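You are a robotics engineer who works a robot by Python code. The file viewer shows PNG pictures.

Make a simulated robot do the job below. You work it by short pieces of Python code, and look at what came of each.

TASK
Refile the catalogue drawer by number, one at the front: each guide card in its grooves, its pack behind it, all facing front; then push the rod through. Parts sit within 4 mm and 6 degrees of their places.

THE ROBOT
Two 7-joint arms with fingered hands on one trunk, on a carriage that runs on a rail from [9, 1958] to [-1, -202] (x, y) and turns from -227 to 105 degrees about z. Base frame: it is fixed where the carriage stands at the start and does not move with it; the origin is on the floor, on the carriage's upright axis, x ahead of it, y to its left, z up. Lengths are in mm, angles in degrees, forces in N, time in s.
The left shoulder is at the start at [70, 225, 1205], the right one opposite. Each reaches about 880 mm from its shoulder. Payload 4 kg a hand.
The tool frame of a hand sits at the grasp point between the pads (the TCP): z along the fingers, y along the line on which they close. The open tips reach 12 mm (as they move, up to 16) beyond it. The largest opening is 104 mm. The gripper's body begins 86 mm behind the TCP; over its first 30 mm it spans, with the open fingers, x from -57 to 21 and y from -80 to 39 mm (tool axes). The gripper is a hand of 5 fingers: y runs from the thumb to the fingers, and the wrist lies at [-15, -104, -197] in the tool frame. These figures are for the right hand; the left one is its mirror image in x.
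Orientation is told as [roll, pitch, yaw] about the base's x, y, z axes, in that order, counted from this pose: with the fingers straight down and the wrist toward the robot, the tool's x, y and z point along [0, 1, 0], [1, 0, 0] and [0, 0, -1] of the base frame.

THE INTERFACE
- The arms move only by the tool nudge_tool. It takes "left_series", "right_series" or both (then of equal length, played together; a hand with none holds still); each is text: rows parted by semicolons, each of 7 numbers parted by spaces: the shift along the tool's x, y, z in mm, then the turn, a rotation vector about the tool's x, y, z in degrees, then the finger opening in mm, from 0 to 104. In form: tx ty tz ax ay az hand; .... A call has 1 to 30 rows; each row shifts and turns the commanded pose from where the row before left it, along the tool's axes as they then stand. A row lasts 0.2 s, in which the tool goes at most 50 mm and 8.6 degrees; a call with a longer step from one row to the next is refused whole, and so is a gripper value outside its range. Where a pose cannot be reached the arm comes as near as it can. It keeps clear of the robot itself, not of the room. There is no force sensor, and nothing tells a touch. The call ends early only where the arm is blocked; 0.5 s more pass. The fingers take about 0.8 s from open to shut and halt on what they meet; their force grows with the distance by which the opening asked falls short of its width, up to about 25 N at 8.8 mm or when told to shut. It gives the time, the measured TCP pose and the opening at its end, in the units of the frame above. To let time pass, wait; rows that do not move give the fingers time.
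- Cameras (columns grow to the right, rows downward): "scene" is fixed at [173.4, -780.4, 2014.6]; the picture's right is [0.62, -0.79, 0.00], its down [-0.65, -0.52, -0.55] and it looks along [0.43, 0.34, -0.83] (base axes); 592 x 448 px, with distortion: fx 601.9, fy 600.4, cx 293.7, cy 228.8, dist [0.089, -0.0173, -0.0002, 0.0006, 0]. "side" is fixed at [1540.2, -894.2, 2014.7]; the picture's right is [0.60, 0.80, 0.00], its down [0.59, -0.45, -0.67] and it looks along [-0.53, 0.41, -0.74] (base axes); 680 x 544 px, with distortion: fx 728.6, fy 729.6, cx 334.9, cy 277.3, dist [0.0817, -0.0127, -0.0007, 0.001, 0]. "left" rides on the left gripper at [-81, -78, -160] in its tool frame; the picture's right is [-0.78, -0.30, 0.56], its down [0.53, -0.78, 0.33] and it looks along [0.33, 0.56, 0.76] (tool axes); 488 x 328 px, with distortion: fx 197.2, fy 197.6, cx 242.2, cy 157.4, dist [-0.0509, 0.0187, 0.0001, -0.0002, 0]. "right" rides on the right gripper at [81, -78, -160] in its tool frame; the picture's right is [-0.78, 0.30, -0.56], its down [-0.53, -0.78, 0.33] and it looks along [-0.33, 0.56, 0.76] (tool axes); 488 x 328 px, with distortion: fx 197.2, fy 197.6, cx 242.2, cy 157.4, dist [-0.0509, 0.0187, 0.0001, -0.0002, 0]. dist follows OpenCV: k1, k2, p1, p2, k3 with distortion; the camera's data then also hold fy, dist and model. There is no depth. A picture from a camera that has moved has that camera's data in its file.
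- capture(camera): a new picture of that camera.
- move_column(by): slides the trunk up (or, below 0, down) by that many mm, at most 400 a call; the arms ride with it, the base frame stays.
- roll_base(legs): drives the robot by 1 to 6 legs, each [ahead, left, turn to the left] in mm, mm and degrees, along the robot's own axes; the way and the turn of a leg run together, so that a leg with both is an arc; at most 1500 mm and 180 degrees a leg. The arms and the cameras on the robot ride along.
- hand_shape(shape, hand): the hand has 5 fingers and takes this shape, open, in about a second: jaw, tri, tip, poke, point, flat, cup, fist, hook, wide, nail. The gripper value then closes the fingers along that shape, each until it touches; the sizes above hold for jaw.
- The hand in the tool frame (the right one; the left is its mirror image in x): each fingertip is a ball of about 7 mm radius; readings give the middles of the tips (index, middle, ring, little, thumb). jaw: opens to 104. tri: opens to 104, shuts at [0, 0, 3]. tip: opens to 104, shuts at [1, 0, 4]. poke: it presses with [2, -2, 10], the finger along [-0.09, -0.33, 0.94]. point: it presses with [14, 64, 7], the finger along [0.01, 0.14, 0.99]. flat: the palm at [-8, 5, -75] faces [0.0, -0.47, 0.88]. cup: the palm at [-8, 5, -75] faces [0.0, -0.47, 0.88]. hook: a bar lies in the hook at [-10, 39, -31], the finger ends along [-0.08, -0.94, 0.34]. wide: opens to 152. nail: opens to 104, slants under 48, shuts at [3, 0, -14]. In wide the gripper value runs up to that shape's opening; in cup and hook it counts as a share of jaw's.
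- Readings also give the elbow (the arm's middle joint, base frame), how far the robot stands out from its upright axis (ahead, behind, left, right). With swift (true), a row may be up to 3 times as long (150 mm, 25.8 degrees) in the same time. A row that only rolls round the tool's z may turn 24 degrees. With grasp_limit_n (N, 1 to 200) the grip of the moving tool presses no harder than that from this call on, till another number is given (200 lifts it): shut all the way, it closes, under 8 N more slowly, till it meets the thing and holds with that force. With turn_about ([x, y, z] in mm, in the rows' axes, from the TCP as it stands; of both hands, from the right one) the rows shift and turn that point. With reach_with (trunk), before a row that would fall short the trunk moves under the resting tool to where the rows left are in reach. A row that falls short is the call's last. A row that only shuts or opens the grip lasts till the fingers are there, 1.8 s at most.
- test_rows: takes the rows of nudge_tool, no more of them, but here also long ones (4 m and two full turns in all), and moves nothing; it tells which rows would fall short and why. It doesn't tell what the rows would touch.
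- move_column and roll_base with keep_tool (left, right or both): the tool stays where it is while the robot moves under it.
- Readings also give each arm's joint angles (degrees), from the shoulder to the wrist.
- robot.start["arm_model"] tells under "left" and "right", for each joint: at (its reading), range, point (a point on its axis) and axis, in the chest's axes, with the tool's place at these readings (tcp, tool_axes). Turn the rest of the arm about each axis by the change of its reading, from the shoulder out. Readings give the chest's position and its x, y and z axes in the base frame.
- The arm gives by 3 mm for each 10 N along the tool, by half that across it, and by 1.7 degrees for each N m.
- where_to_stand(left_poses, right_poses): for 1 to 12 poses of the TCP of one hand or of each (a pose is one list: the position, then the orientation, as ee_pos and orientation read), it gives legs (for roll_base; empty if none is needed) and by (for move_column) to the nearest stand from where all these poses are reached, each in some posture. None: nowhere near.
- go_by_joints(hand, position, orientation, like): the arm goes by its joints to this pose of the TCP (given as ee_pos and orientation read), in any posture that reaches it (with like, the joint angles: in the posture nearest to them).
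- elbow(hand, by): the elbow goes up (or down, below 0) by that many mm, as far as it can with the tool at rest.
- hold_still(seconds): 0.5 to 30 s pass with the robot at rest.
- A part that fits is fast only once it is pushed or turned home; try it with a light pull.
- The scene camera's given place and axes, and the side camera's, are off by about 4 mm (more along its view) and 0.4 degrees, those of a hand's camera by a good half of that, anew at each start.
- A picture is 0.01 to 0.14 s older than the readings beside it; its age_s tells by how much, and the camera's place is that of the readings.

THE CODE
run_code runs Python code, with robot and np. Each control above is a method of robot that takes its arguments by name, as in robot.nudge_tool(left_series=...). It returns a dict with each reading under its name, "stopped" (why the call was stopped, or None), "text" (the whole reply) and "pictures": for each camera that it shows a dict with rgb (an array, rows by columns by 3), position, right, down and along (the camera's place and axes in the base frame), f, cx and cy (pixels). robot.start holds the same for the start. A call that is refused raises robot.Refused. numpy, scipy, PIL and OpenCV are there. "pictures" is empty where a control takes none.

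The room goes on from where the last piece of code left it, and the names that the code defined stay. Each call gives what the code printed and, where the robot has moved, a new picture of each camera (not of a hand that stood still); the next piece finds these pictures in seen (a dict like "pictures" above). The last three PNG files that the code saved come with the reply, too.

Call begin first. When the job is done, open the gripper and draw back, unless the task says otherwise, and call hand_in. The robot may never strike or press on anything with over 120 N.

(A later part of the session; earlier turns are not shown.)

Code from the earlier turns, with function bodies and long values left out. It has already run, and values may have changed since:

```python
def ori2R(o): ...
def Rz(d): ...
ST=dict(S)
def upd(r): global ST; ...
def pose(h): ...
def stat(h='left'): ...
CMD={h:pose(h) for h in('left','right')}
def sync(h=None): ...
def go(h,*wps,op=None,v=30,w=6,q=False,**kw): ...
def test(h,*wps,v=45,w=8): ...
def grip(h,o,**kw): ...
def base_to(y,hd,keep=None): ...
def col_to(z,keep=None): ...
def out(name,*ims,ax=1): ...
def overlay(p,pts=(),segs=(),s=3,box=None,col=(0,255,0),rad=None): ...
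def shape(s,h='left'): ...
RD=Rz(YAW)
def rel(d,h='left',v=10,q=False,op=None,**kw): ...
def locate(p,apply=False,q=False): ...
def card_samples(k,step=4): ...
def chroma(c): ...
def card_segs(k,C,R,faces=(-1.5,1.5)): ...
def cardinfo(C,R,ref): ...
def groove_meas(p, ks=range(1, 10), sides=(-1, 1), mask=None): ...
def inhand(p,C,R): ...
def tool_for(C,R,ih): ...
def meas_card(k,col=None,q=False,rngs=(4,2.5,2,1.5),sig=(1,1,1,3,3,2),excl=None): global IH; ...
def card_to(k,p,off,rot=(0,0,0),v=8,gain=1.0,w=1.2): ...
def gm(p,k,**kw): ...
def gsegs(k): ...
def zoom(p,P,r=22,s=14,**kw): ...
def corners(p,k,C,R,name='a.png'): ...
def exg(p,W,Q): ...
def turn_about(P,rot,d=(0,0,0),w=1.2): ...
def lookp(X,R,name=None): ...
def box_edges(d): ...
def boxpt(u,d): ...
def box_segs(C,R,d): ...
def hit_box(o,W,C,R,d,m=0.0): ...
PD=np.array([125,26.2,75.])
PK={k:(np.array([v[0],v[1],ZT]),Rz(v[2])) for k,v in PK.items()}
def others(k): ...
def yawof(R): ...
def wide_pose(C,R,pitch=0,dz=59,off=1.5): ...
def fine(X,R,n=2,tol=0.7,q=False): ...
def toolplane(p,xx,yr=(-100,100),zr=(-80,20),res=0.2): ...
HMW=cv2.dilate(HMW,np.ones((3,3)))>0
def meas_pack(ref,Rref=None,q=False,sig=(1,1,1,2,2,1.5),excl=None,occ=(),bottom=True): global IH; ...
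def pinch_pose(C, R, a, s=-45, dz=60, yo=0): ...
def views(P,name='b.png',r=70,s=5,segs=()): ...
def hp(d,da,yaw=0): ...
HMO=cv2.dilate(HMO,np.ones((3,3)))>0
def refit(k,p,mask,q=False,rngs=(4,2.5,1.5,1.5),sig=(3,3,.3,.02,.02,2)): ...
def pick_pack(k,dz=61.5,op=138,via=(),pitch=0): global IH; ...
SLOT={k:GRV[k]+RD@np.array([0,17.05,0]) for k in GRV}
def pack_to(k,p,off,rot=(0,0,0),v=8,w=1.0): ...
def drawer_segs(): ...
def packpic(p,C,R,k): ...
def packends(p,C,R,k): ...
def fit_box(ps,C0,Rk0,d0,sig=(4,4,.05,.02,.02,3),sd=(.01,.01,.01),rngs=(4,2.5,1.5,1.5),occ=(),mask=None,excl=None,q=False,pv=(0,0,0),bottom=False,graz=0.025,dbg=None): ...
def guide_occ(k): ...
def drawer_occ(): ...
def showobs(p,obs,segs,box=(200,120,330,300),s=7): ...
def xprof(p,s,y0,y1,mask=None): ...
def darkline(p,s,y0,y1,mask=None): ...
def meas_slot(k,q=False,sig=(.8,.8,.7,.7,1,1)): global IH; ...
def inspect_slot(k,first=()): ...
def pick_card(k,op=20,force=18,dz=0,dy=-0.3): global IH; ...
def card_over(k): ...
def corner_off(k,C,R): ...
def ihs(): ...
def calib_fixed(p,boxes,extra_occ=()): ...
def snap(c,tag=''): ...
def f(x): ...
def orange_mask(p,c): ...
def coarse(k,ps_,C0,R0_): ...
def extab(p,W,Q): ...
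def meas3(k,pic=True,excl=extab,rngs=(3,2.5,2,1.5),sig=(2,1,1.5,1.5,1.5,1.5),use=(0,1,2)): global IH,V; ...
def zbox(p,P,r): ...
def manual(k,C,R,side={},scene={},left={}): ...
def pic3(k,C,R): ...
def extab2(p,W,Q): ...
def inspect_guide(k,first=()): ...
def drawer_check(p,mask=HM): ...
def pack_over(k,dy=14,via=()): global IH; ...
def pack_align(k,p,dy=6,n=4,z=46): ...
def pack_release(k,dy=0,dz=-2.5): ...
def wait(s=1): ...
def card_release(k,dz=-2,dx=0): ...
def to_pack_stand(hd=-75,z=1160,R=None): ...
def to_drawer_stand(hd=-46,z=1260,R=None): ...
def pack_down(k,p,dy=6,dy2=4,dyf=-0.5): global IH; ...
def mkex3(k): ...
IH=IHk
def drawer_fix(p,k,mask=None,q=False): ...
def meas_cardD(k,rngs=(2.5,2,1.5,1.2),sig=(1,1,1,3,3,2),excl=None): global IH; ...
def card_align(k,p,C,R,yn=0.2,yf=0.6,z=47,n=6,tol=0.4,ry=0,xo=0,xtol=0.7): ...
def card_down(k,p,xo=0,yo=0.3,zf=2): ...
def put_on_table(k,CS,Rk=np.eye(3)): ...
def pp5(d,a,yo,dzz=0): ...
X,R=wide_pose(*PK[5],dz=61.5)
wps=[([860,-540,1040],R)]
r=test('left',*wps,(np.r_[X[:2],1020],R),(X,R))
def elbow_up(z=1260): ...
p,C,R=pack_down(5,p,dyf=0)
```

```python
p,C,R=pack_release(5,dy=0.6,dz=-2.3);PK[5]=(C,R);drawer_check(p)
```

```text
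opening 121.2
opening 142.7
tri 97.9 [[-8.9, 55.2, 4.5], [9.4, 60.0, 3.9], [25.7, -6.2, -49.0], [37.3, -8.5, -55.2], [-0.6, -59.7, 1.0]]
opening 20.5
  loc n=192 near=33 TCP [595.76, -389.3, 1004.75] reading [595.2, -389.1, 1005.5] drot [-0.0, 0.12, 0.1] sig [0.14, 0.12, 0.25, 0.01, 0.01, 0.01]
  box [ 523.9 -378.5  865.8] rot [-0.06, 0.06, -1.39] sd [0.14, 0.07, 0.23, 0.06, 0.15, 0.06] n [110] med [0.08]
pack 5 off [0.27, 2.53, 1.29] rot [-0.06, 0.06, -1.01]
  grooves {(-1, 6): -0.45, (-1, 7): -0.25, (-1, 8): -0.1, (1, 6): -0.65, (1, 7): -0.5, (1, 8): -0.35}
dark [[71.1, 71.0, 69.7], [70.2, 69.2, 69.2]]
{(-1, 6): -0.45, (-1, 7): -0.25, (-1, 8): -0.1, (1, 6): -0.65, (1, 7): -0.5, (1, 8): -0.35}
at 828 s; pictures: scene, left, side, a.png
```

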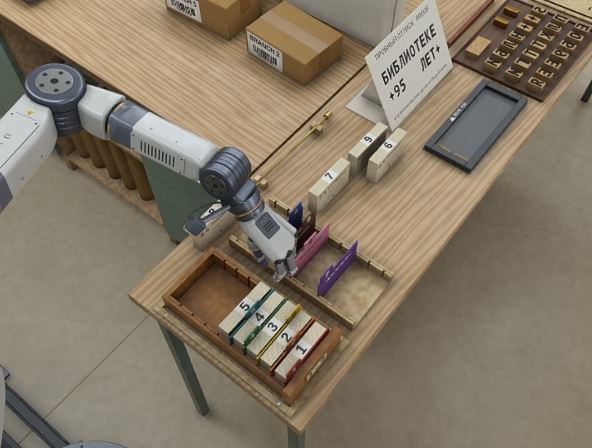

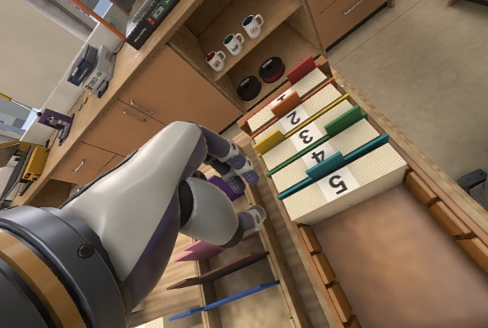

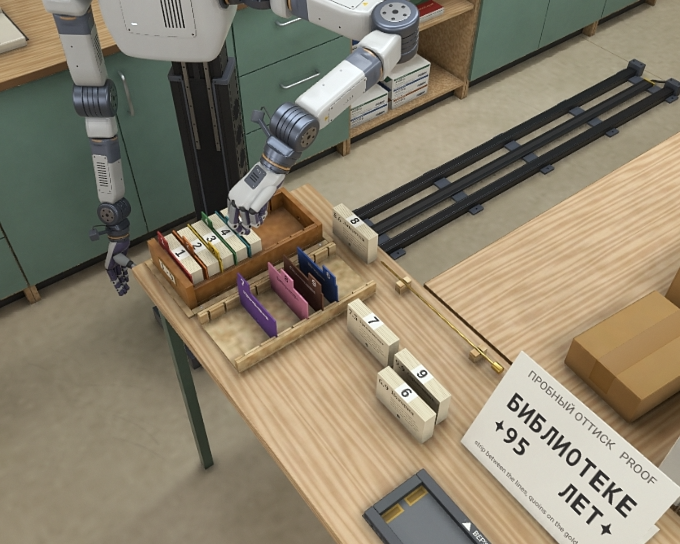

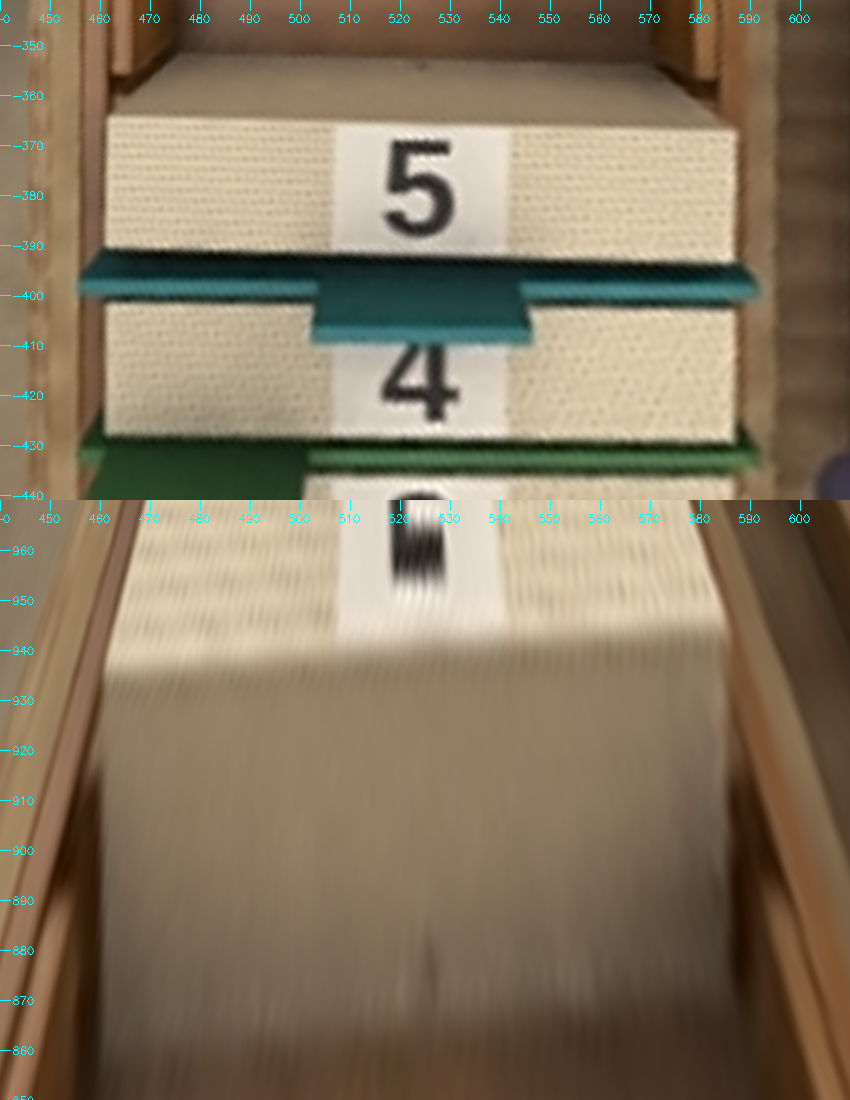

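```python
def regrip(k,dz=62):
    global IH
    C,R=PK[k];X,Rt=wide_pose(np.r_[C[:2],865.3],Rz(yawof(R)),dz=dz);sync('left');Xc,Rc_=pose('left')
    go('left',(np.r_[Xc[:2],1035],Rc_),([550,C[1]+10,1035],ori2R([0,0,-20])),(X+[0,2,100],Rt),v=25,w=8,q=True)
    shape('wide');grip('left',138)
    r=go('left',(X+[0,2,40],Rt),v=12,q=True);p=fine(X+[0,2,40],Rt,n=1,tol=1.2,q=True)
    CMD['left']=(p['X'],p['R']);go('left',(X+[0,1,0],Rt),v=6,q=True);p=fine(X,Rt,n=1,tol=1.0)
    print('grooves',groove_meas(p,range(k+1,10),mask=HMO))
    IH=inhand(p,np.r_[C[:2],865.3],Rz(yawof(R)));print(IH[0])
    out('a.png',overlay(p,segs=box_segs(C,R,PD),s=5,box=(190,110,340,310)));return p
p=regrip(5)
```

```text
wide 146.9 [[-6.1, 80.8, -12.9], [11.3, 79.4, -9.3], [28.6, 72.6, -11.5], [46.3, 68.8, -28.0], [1.7, -81.0, -11.6]]
opening 139.4
left t=838 [ 523.1 -381.7  927.2] [-0.3  0.  -1. ] open 138.3 q [  79.   47. -103.  118.   40.  -93.  119.] elb [ 538.  -80. 1210.] base [-3.9, -197.7, -43.9] chest z 1259.6
   vis err [-0.2 -0.9 -0.4] [-0.2, 0.11, 0.27]
grooves {(-1, 8): (np.float64(-0.0), np.float64(4.4)), (-1, 9): (np.float64(0.25), np.float64(4.3))}
[ 2.7  0.3 61.6]
at 838 s; pictures: scene, left, side, a.png
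```

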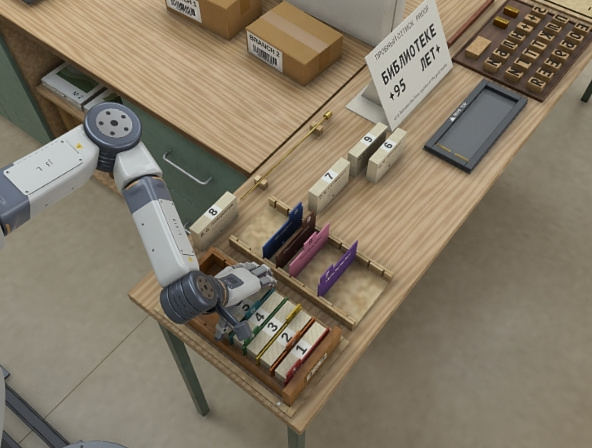

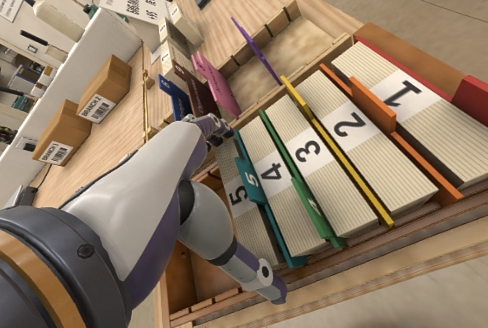

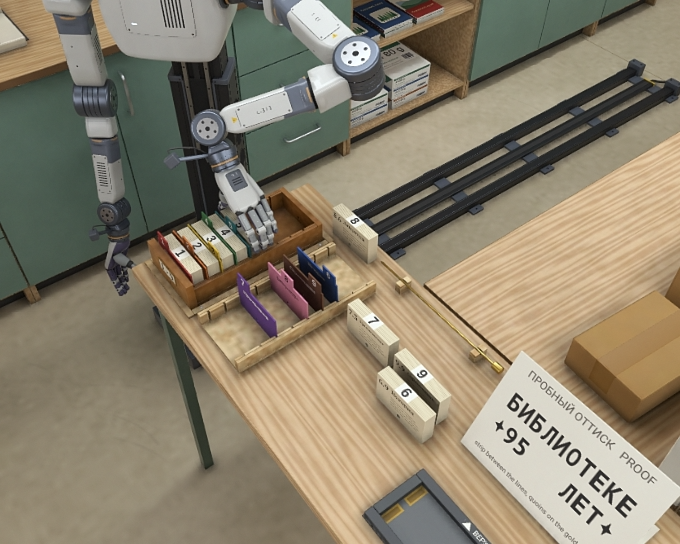

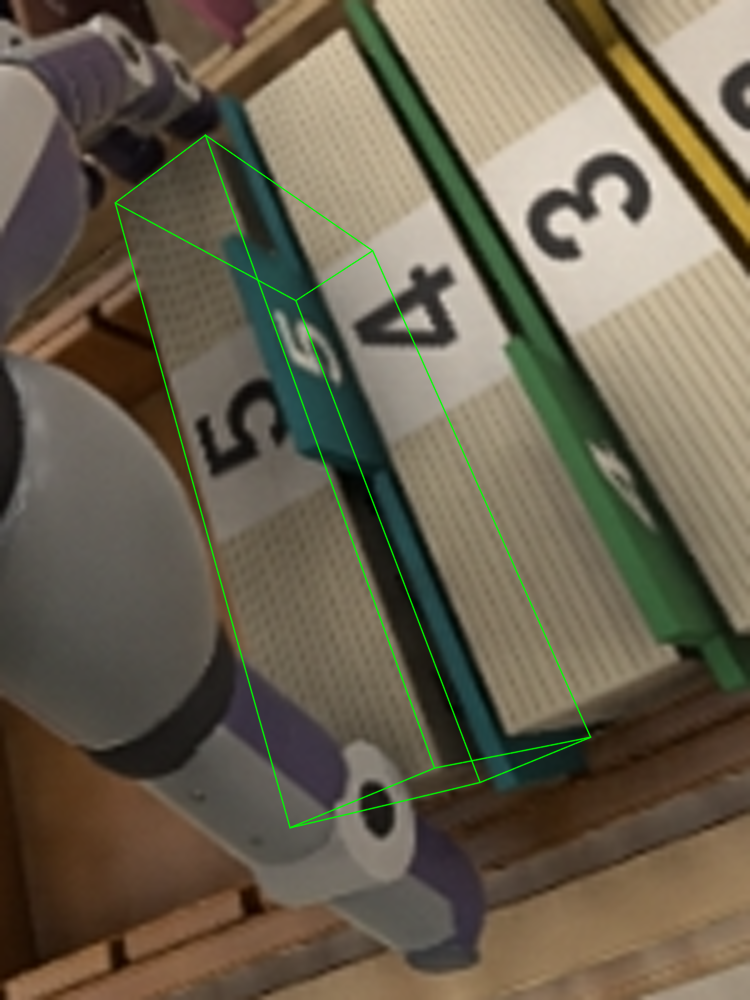

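```python
grip('left',112,grasp_limit_n=16);wait(0.8);print(ST['left_fingertips'])
rel([0,0,5],v=2,q=True);wait(0.8);IH=(IH[0]+[0,-0.5,1.5],IH[1]);p,C,R=meas_slot(5,sig=(1.5,1.5,1,.7,1,1.5))
pack_to(5,p,[0,-0.4,2.5],v=2);p,C,R=meas_slot(5);print(groove_meas(p,range(6,10),mask=HMW))
out('a.png',showobs(p,p['obs'],box_segs(C,R,PD),box=(190,110,340,310),s=5))
```

```text
opening 129.2
[[-5.6, 69.8, -4.4], [10.8, 69.4, -1.8], [27.5, 64.0, -1.9], [42.4, 61.7, -22.9], [0.5, -67.5, -3.8]]
  TCP [ 523.9 -380.4  931.5] dl [69.9, 69.9, 70.0] pack off [0.3 2.4 4.4] rot [ 0.5 -0.2 -1. ] IH [ 2.   0.2 62.6] open 124.0 n 22
  TCP [ 523.9 -382.2  929.1] dl [69.4, 69.8, 70.0] pack off [0.4 0.8 2.1] rot [ 0.8 -0.4 -0.4] IH [ 2.1  0.3 62.5] open 123.0 n 14
{(-1, 8): (np.float64(-0.1), np.float64(4.4)), (-1, 9): (np.float64(0.15), np.float64(4.1))}
at 844 s; pictures: scene, left, side, a.png
```

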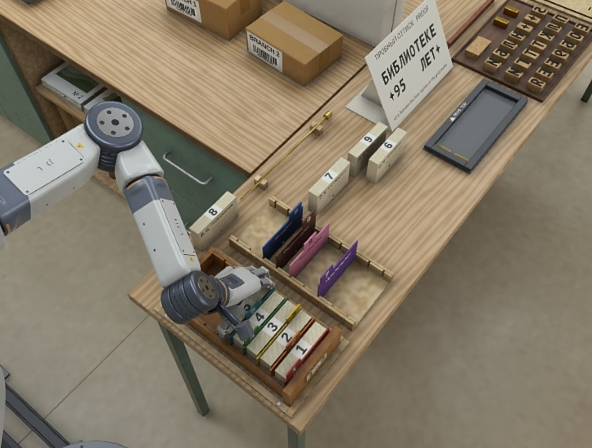

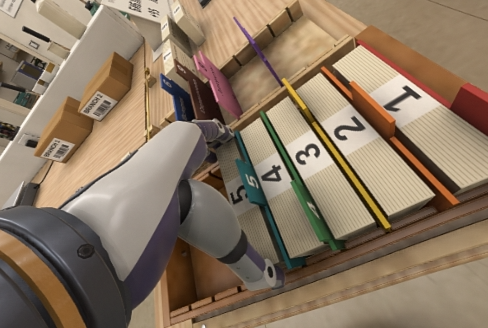

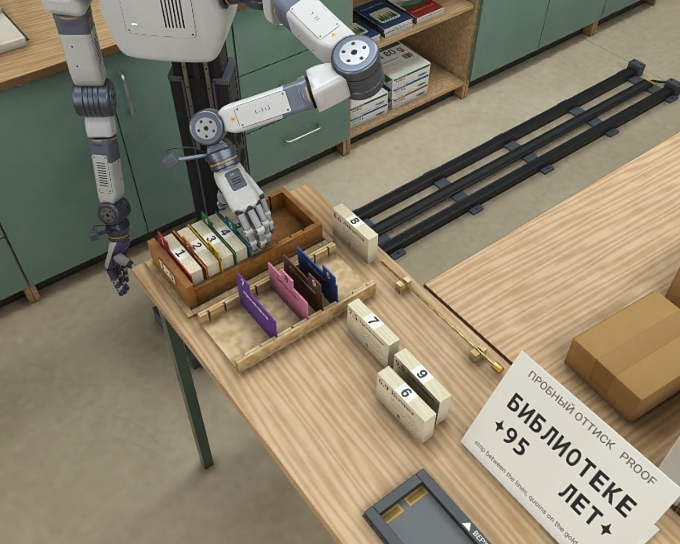

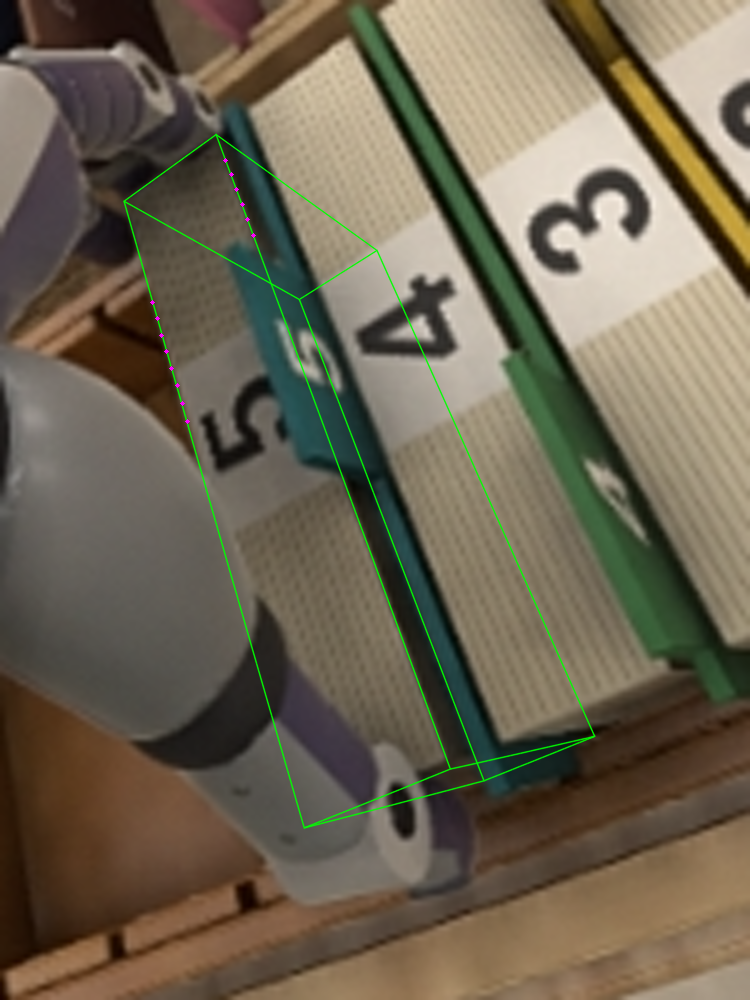

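```python
turn_about(C+R@np.array([62.5,0,65]),[-0.5,0,0.9],d=(0,-0.3,0),w=0.7)
rel([0,0,-2.2],v=1.5,q=True);wait(0.8);p1=snap('left');locate(p1,True)
grip('left',139);wait(0.9);p=snap('left');locate(p,True)
sg=box_segs(SLOT[5]+[0,0,.8],RD,PD)
out('a.png',*[overlay(q_,segs=sg,s=5,box=(190,110,340,310)) for q_ in (p1,p)])
```

```text
loc n=123 near=11 TCP [523.1, -383.49, 928.13] reading [522.0, -383.1, 927.9] drot [-0.18, -0.02, -0.01] sig [0.17, 0.21, 0.26, 0.02, 0.02, 0.01]
opening 140.3
  loc n=125 near=15 TCP [523.75, -383.08, 928.19] reading [524.3, -383.4, 928.7] drot [-0.02, 0.13, -0.01] sig [0.18, 0.19, 0.27, 0.02, 0.03, 0.01]
at 849 s; pictures: scene, left, side, a.png
```

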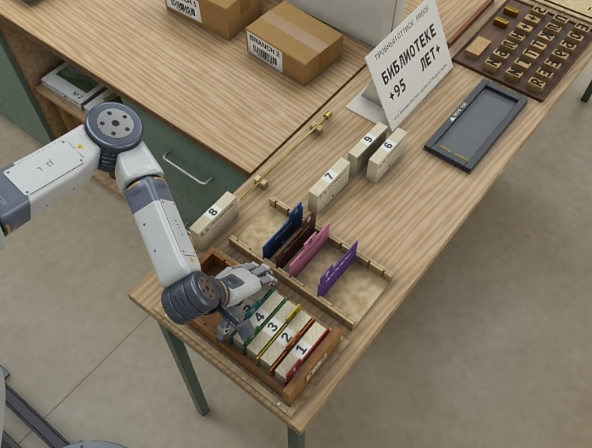

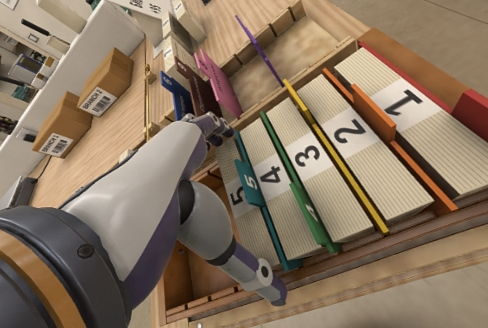

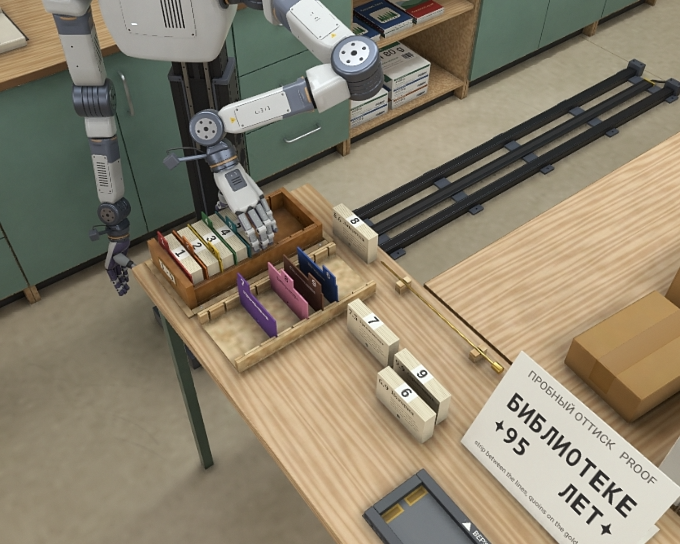

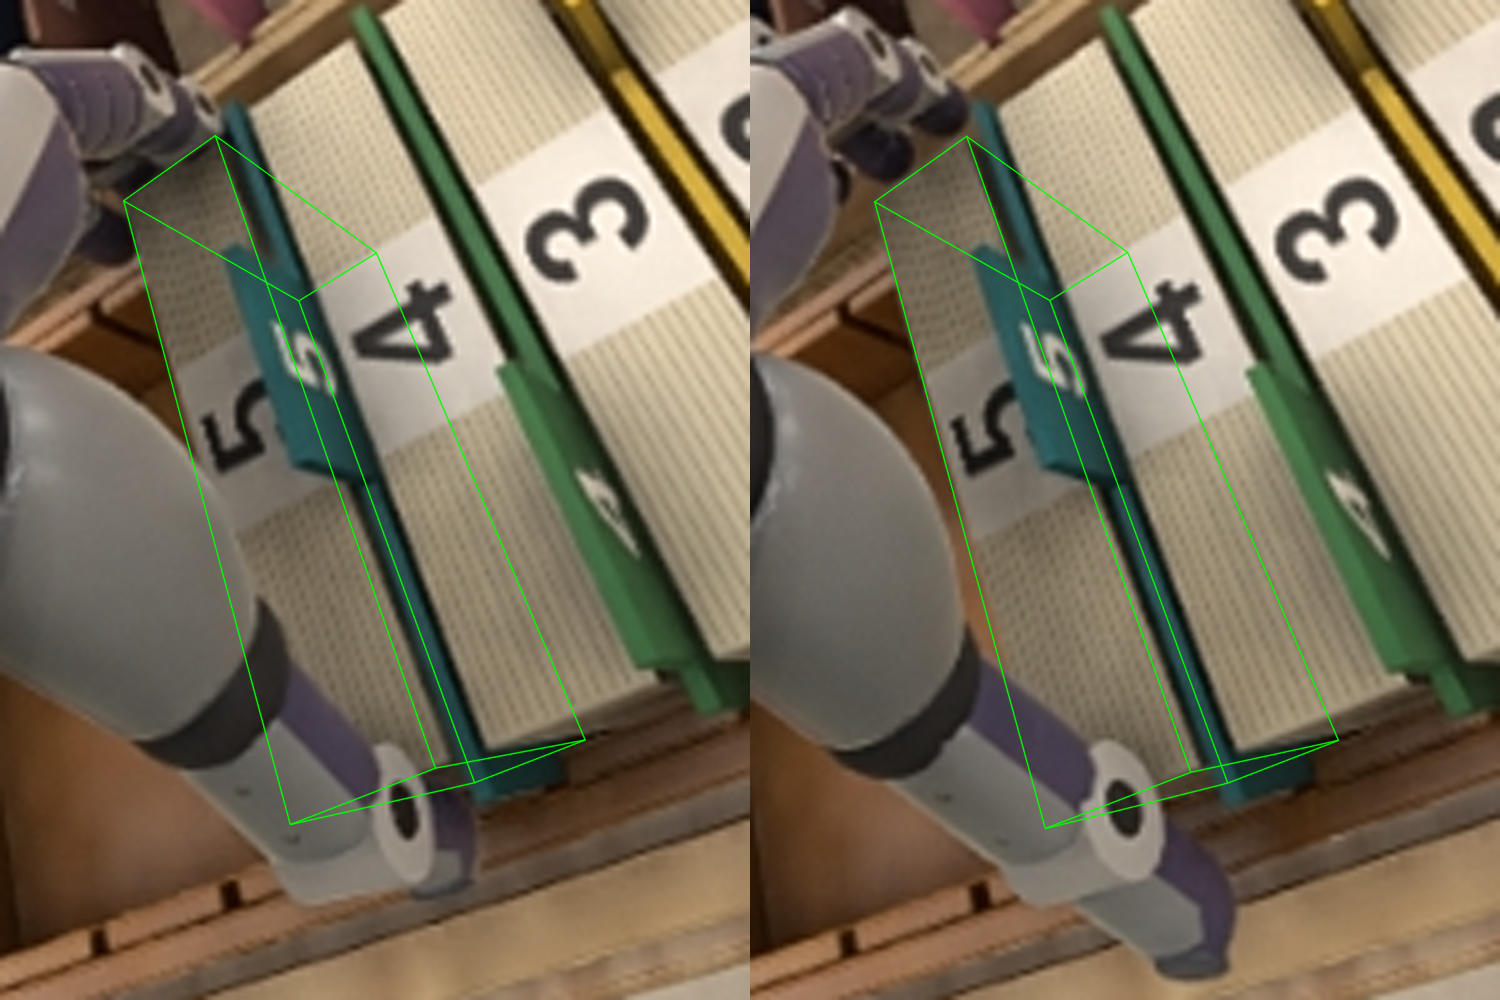

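```python
def pack_leave(k):
    rel([0,1.0 if k<9 else 0,8],v=3,q=True);rel([0,0,50],v=10,q=True)
    p,C,R=inspect_slot(k,first=[([540,SLOT[k][1]+(27 if k<8 else 0),1030],ori2R([0,0,-20]))]);PK[k]=(C,R);return p,C,R
def pack_open(k,dy=0,dz=-2.5):
    rel([0,dy,dz],v=1.5,q=True);wait(0.8);p1=snap('left');locate(p1,True,q=True)
    grip('left',139);wait(0.9);p=snap('left');locate(p,True);sg=box_segs(SLOT[k]+[0,0,.8],RD,PD)
    out('b.png',*[overlay(q_,segs=sg,s=5,box=(190,110,340,310)) for q_ in (p1,p)]);return p
p,C,R=pack_leave(5)
```

```text
tri 96.7 [[-7.6, 59.3, 2.8], [9.4, 59.9, 3.8], [26.2, -5.9, -49.9], [37.5, -8.4, -55.4], [-0.6, -60.2, 1.2]]
opening 20.0
  loc n=212 near=40 TCP [596.84, -391.48, 1005.02] reading [596.2, -390.9, 1005.9] drot [-0.05, 0.01, -0.02] sig [0.14, 0.13, 0.24, 0.01, 0.01, 0.01]
  box [ 523.5 -381.6  865.5] rot [-0.05, 0.01, 0.72] sd [0.14, 0.07, 0.22, 0.06, 0.15, 0.06] n [112] med [0.08]
pack 5 off [-0.1, -0.61, 0.99] rot [-0.05, 0.0, 1.1]
  grooves {(-1, 6): -0.75, (-1, 7): -0.65, (1, 6): -0.6, (1, 7): -0.85, (1, 8): -0.6}
at 859 s; pictures: scene, left, side, a.png
```

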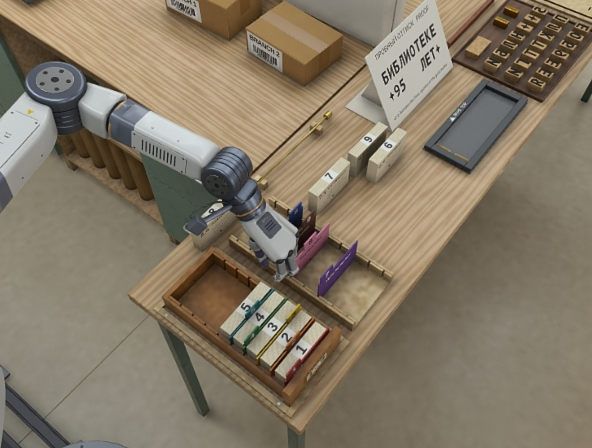

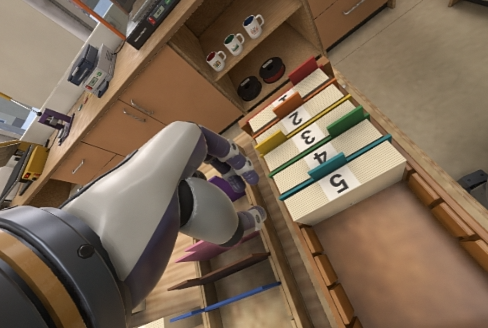

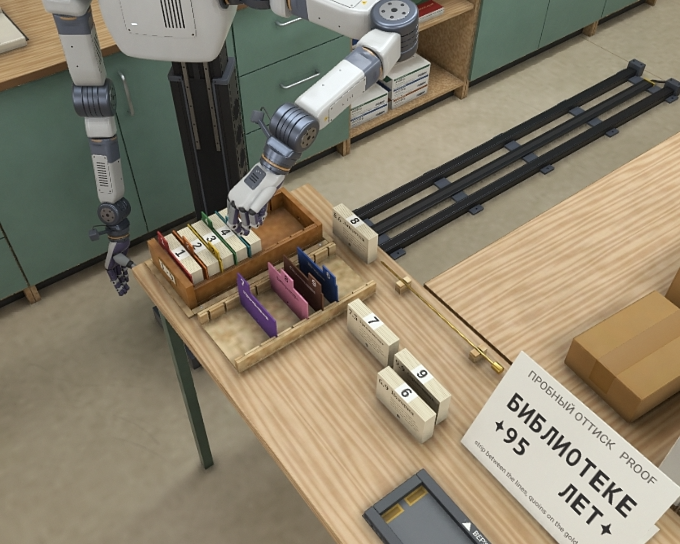

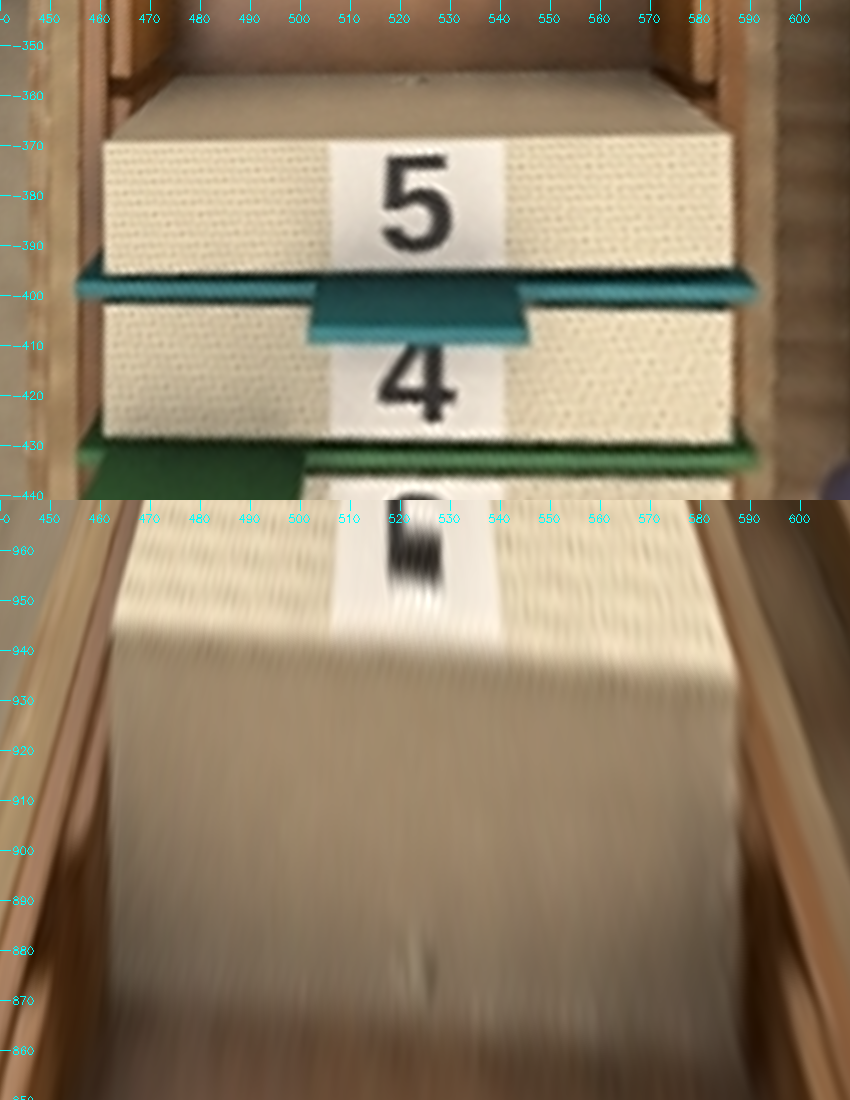

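```python
p,C,R=pick_card(6,op=14,force=10,dz=1)
```

```text
opening 13.3
left t=866 [ 759.1 -318.9  956.9] [  0.    0.  -90.4] open 14.4 q [ 78.  59. -90.  59. 122. -55. -60.] elb [ 536.  -12. 1220.] base [-3.9, -197.7, -43.9] chest z 1260.7
   vis err [-0.3  0.1 -0.8] [-0.08, 0.01, -0.04]
opening 0.1
0.1 [[-9.6, 4.6, 4.0], [8.4, 3.9, 2.7], [25.3, -3.2, -65.8], [37.2, -5.7, -71.5], [0.2, -7.8, 3.6]]
  loc n=163 near=10 TCP [760.28, -319.66, 996.78] reading [760.3, -320.0, 996.2] drot [-0.03, 0.02, -0.03] sig [0.24, 0.23, 0.57, 0.02, 0.02, 0.01]
  card 6 x [-0.21, 1.13, -0.17, -0.47, 0.8, -1.15] sd [0.13, 0.15, 0.35, 0.07, 0.14, 0.08] n [86] med [0.06]
  near corner [128.7, 52.63, 40.16] far corner [263.64, 49.74, 42.99] rot [2.05, -1.22, -1.21]
at 870 s; pictures: scene, left, side, a.png
```

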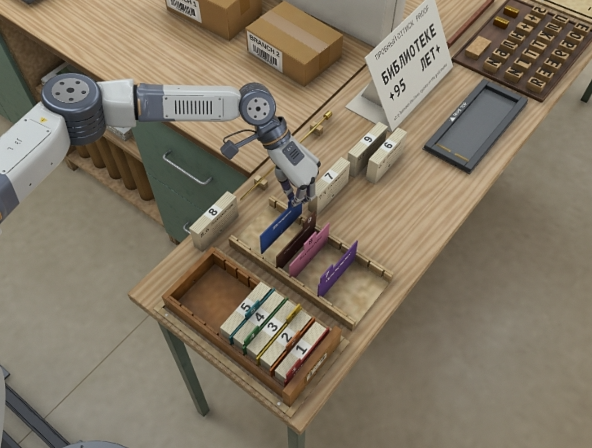

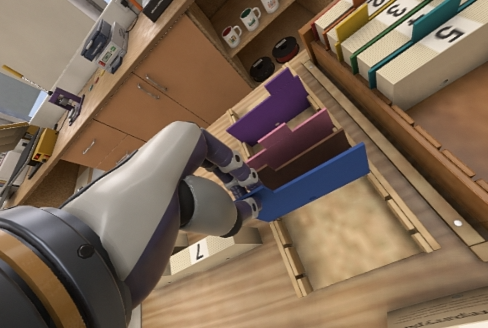

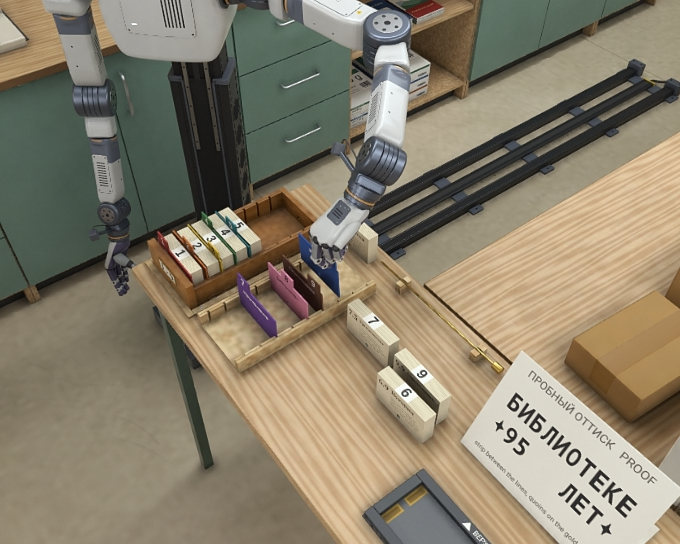

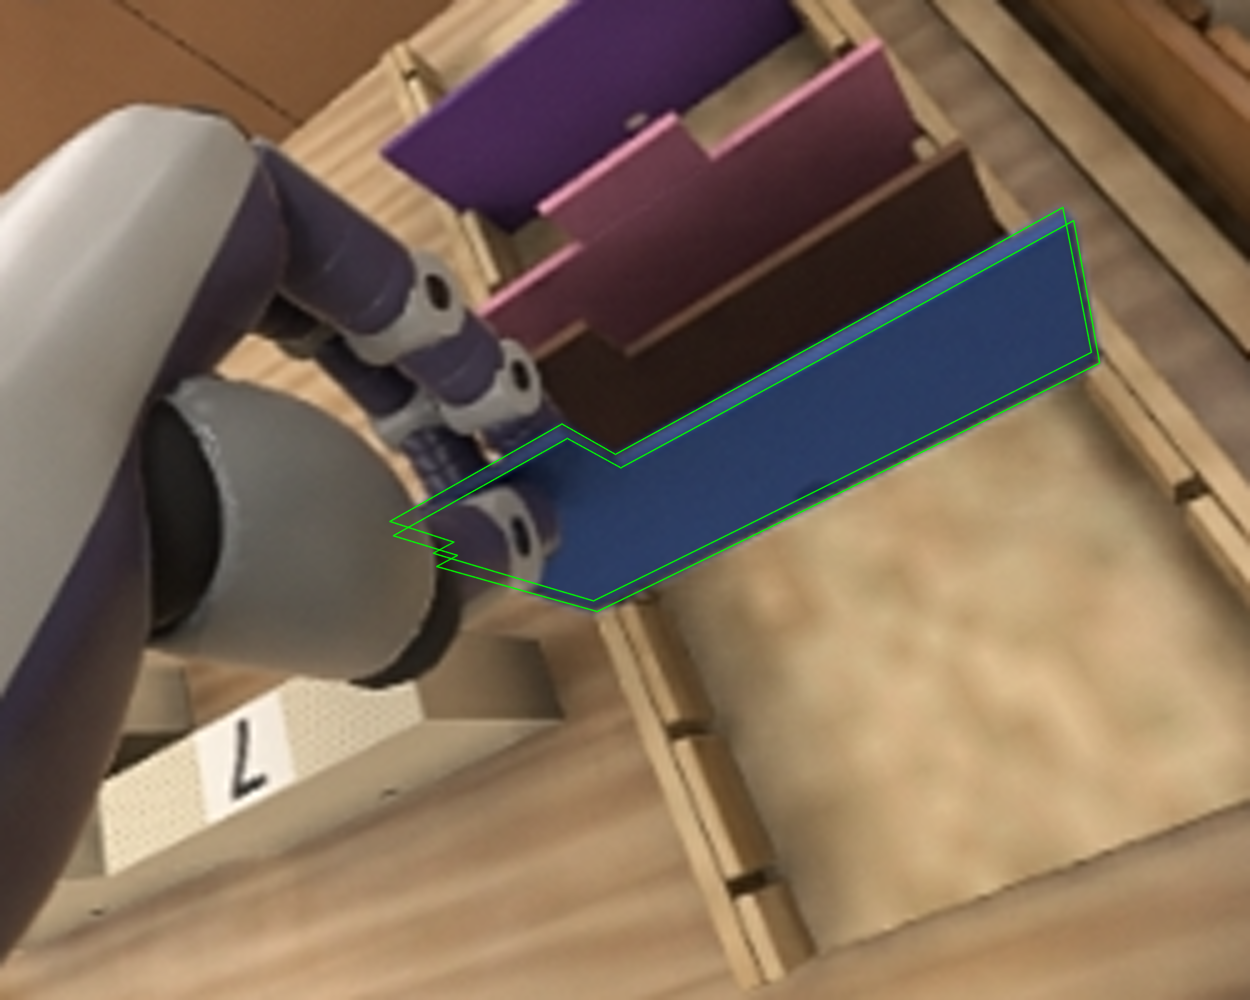

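```python
p,C,R=card_over(6)
p,C,R=card_align(6,p,C,R,yn=0.3,yf=0.7,z=46.5,xo=-0.2);corners(p,6,C,R);print(IH[0])
```

```text
near corner [-70.21, 18.68, 59.51] far corner [64.41, 10.59, 53.37] rot [1.24, 2.57, -3.47]
   fix dx -0.50 dy -0.20 n 6 69.8 68.8
  near corner [-65.71, -0.48, 44.64] far corner [69.18, 4.62, 46.97] rot [1.71, -0.95, 2.18]
   fix dx -0.60 dy -0.85 n 6 70.1 68.9
  near corner [-66.02, -0.5, 45.25] far corner [68.95, 1.83, 47.35] rot [0.51, -0.89, 0.99]
   fix dx -0.75 dy -0.85 n 5 70.0 68.5
  near corner [-67.35, 0.0, 45.66] far corner [67.65, 0.75, 46.14] rot [0.15, -0.2, 0.32]
[-41.2 -10.7  89.2]
at 881 s; pictures: scene, left, side, a.png
```

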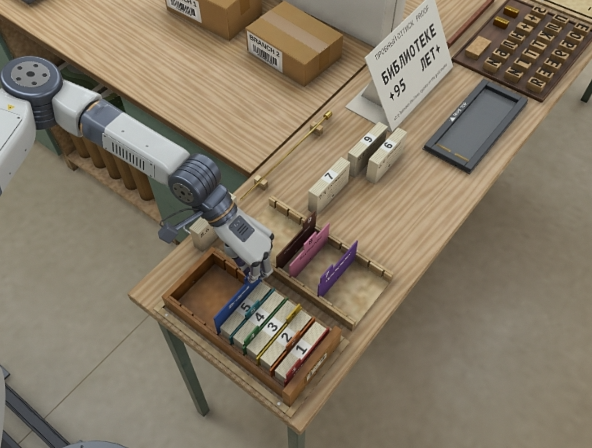

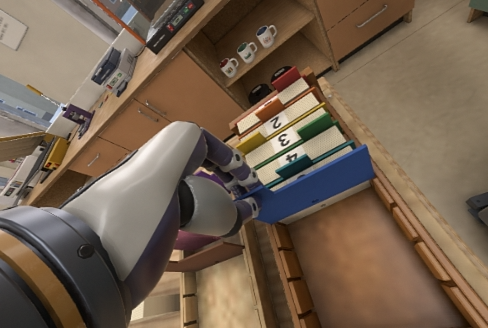

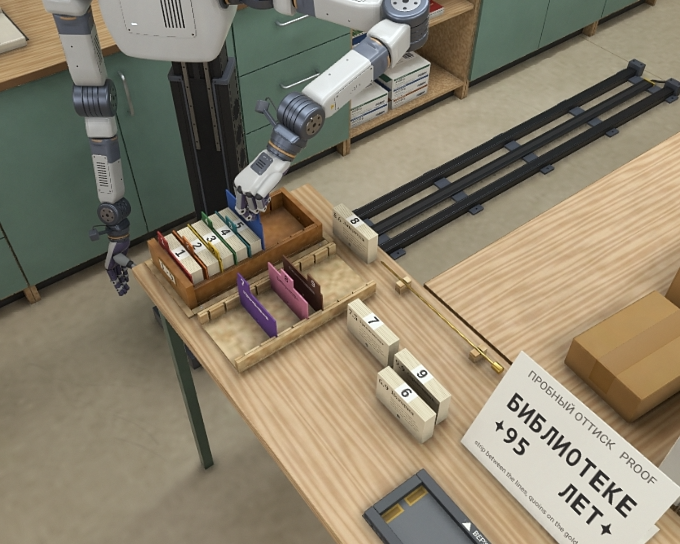

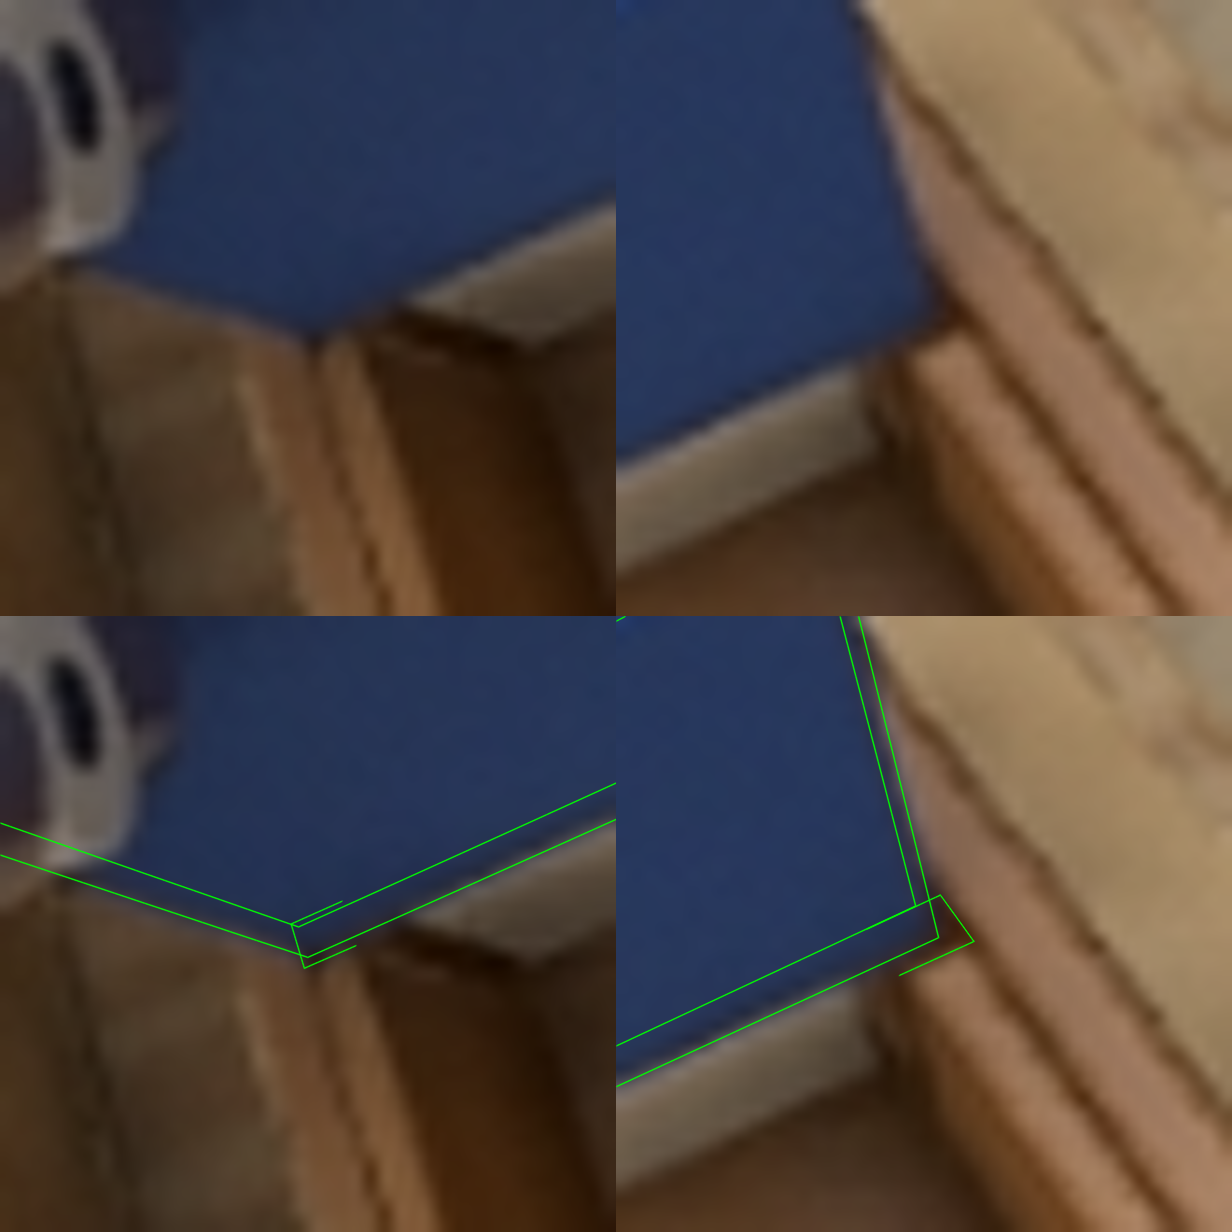

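```python
rel([-0.3,0.05,-5.5],v=2.5,q=True);wait(0.9);IH_=IH;p,C,R=meas_cardD(6,excl=exg,rngs=(3,2,1.5,1.2));corners(p,6,C,R);print(IH_[0],IH[0],ST['left_fingertips'])
```

```text
fix dx -0.85 dy -0.75 n 5 70.3 68.6
  near corner [-67.97, 0.4, 40.06] far corner [67.03, 0.9, 40.66] rot [-0.45, -0.26, 0.21]
[-41.2 -10.7  89.2] [-41.  -10.   89.2] [[-9.6, 4.6, 4.0], [8.6, 6.2, 2.6], [25.3, -3.2, -65.8], [37.2, -5.7, -71.5], [0.0, -8.1, 1.7]]
at 882 s; pictures: scene, left, side, a.png
```

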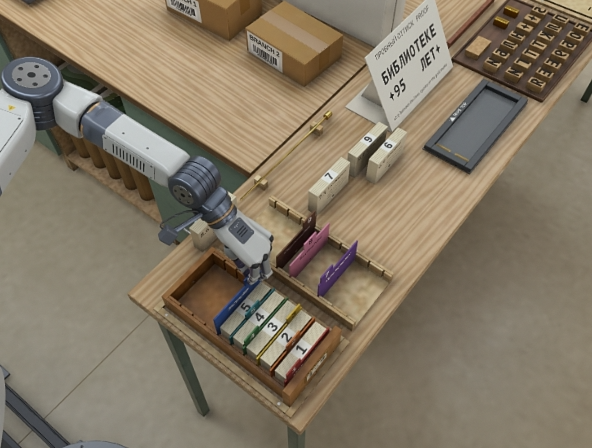

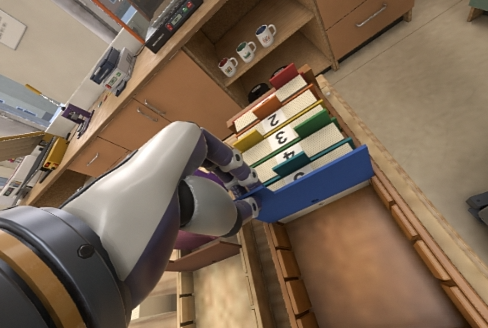

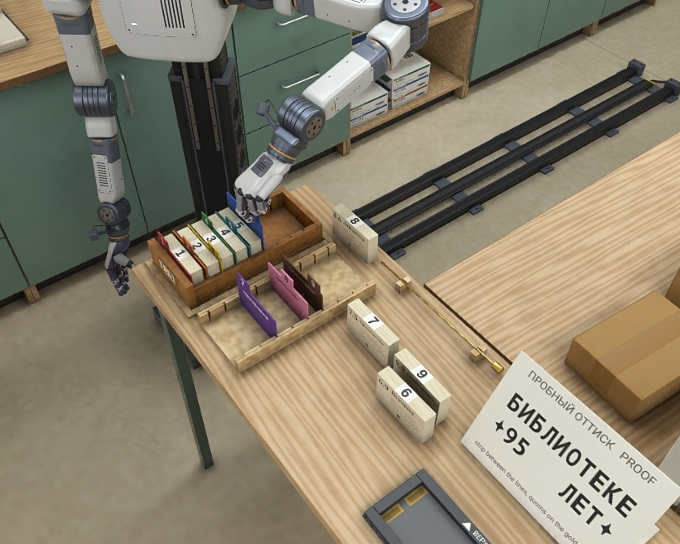

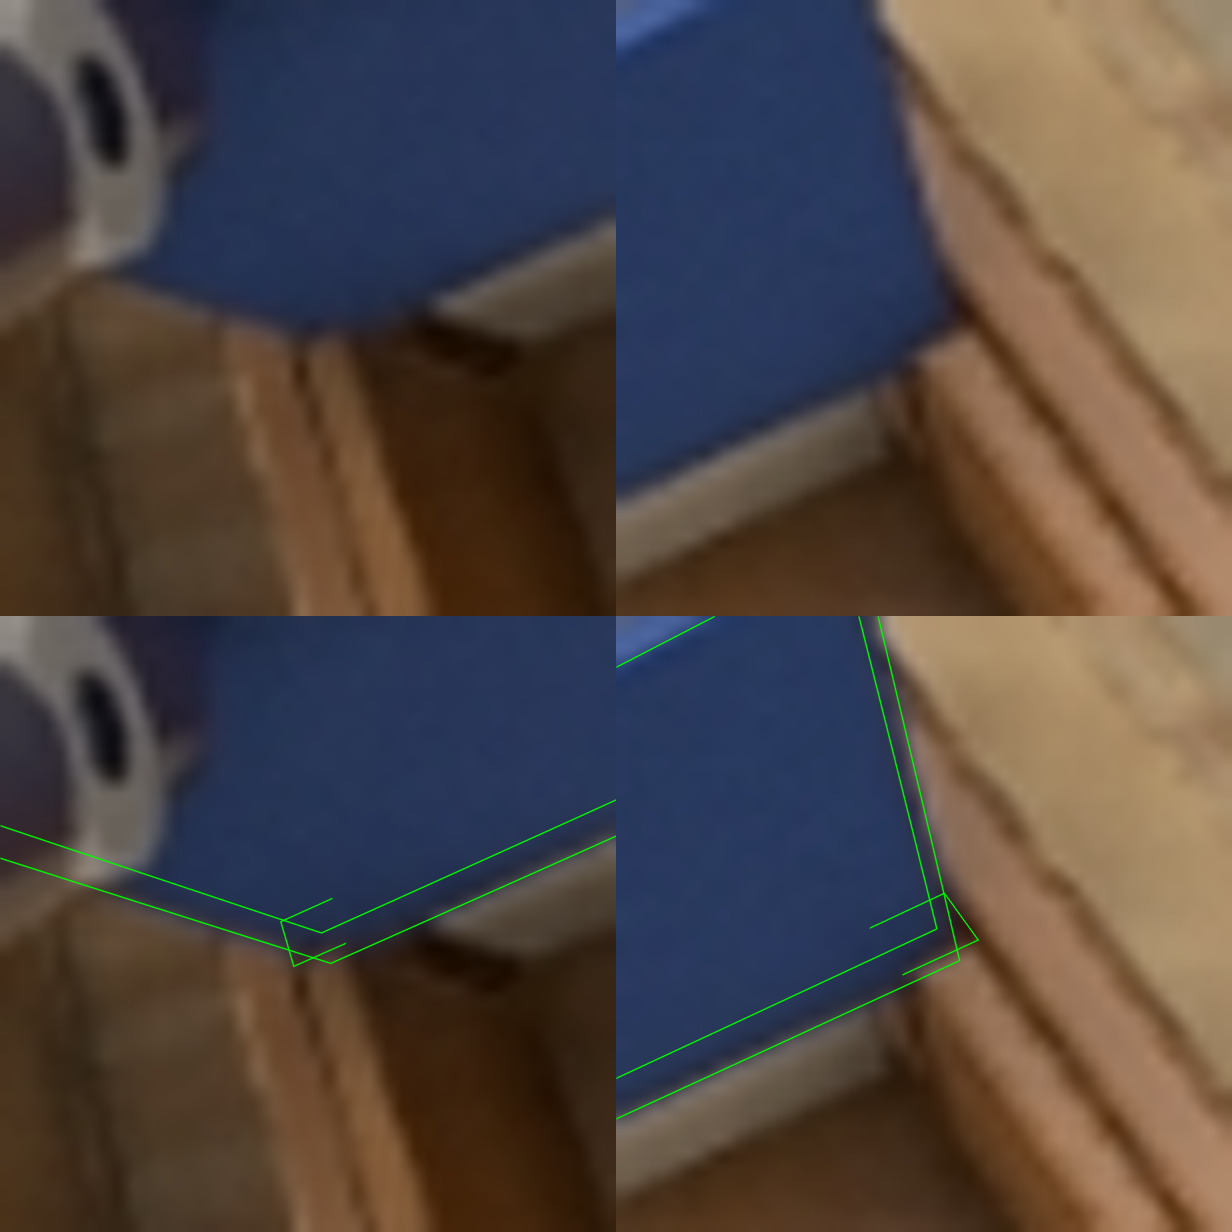

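```python
p,C,R=card_down(6,p,xo=-0.1,yo=0.5,zf=3)
```

```text
fix dx -0.55 dy -0.50 n 5 70.2 69.1
  near corner [-67.58, 0.56, 18.23] far corner [67.41, 1.65, 19.59] rot [0.94, -0.58, 0.47]
[-40.5 -11.5  89. ]
   fix dx -0.65 dy -0.80 n 5 70.2 68.9
  near corner [-69.51, 2.42, 8.05] far corner [65.37, 1.05, 2.7] rot [1.55, 2.26, -0.61]
[-42.9 -12.7  86.6] [[-9.6, 4.6, 4.0], [8.6, 6.2, 2.6], [25.3, -3.2, -65.8], [37.2, -5.7, -71.5], [0.0, -8.1, 1.7]]
at 887 s; pictures: scene, left, side, a.png
```

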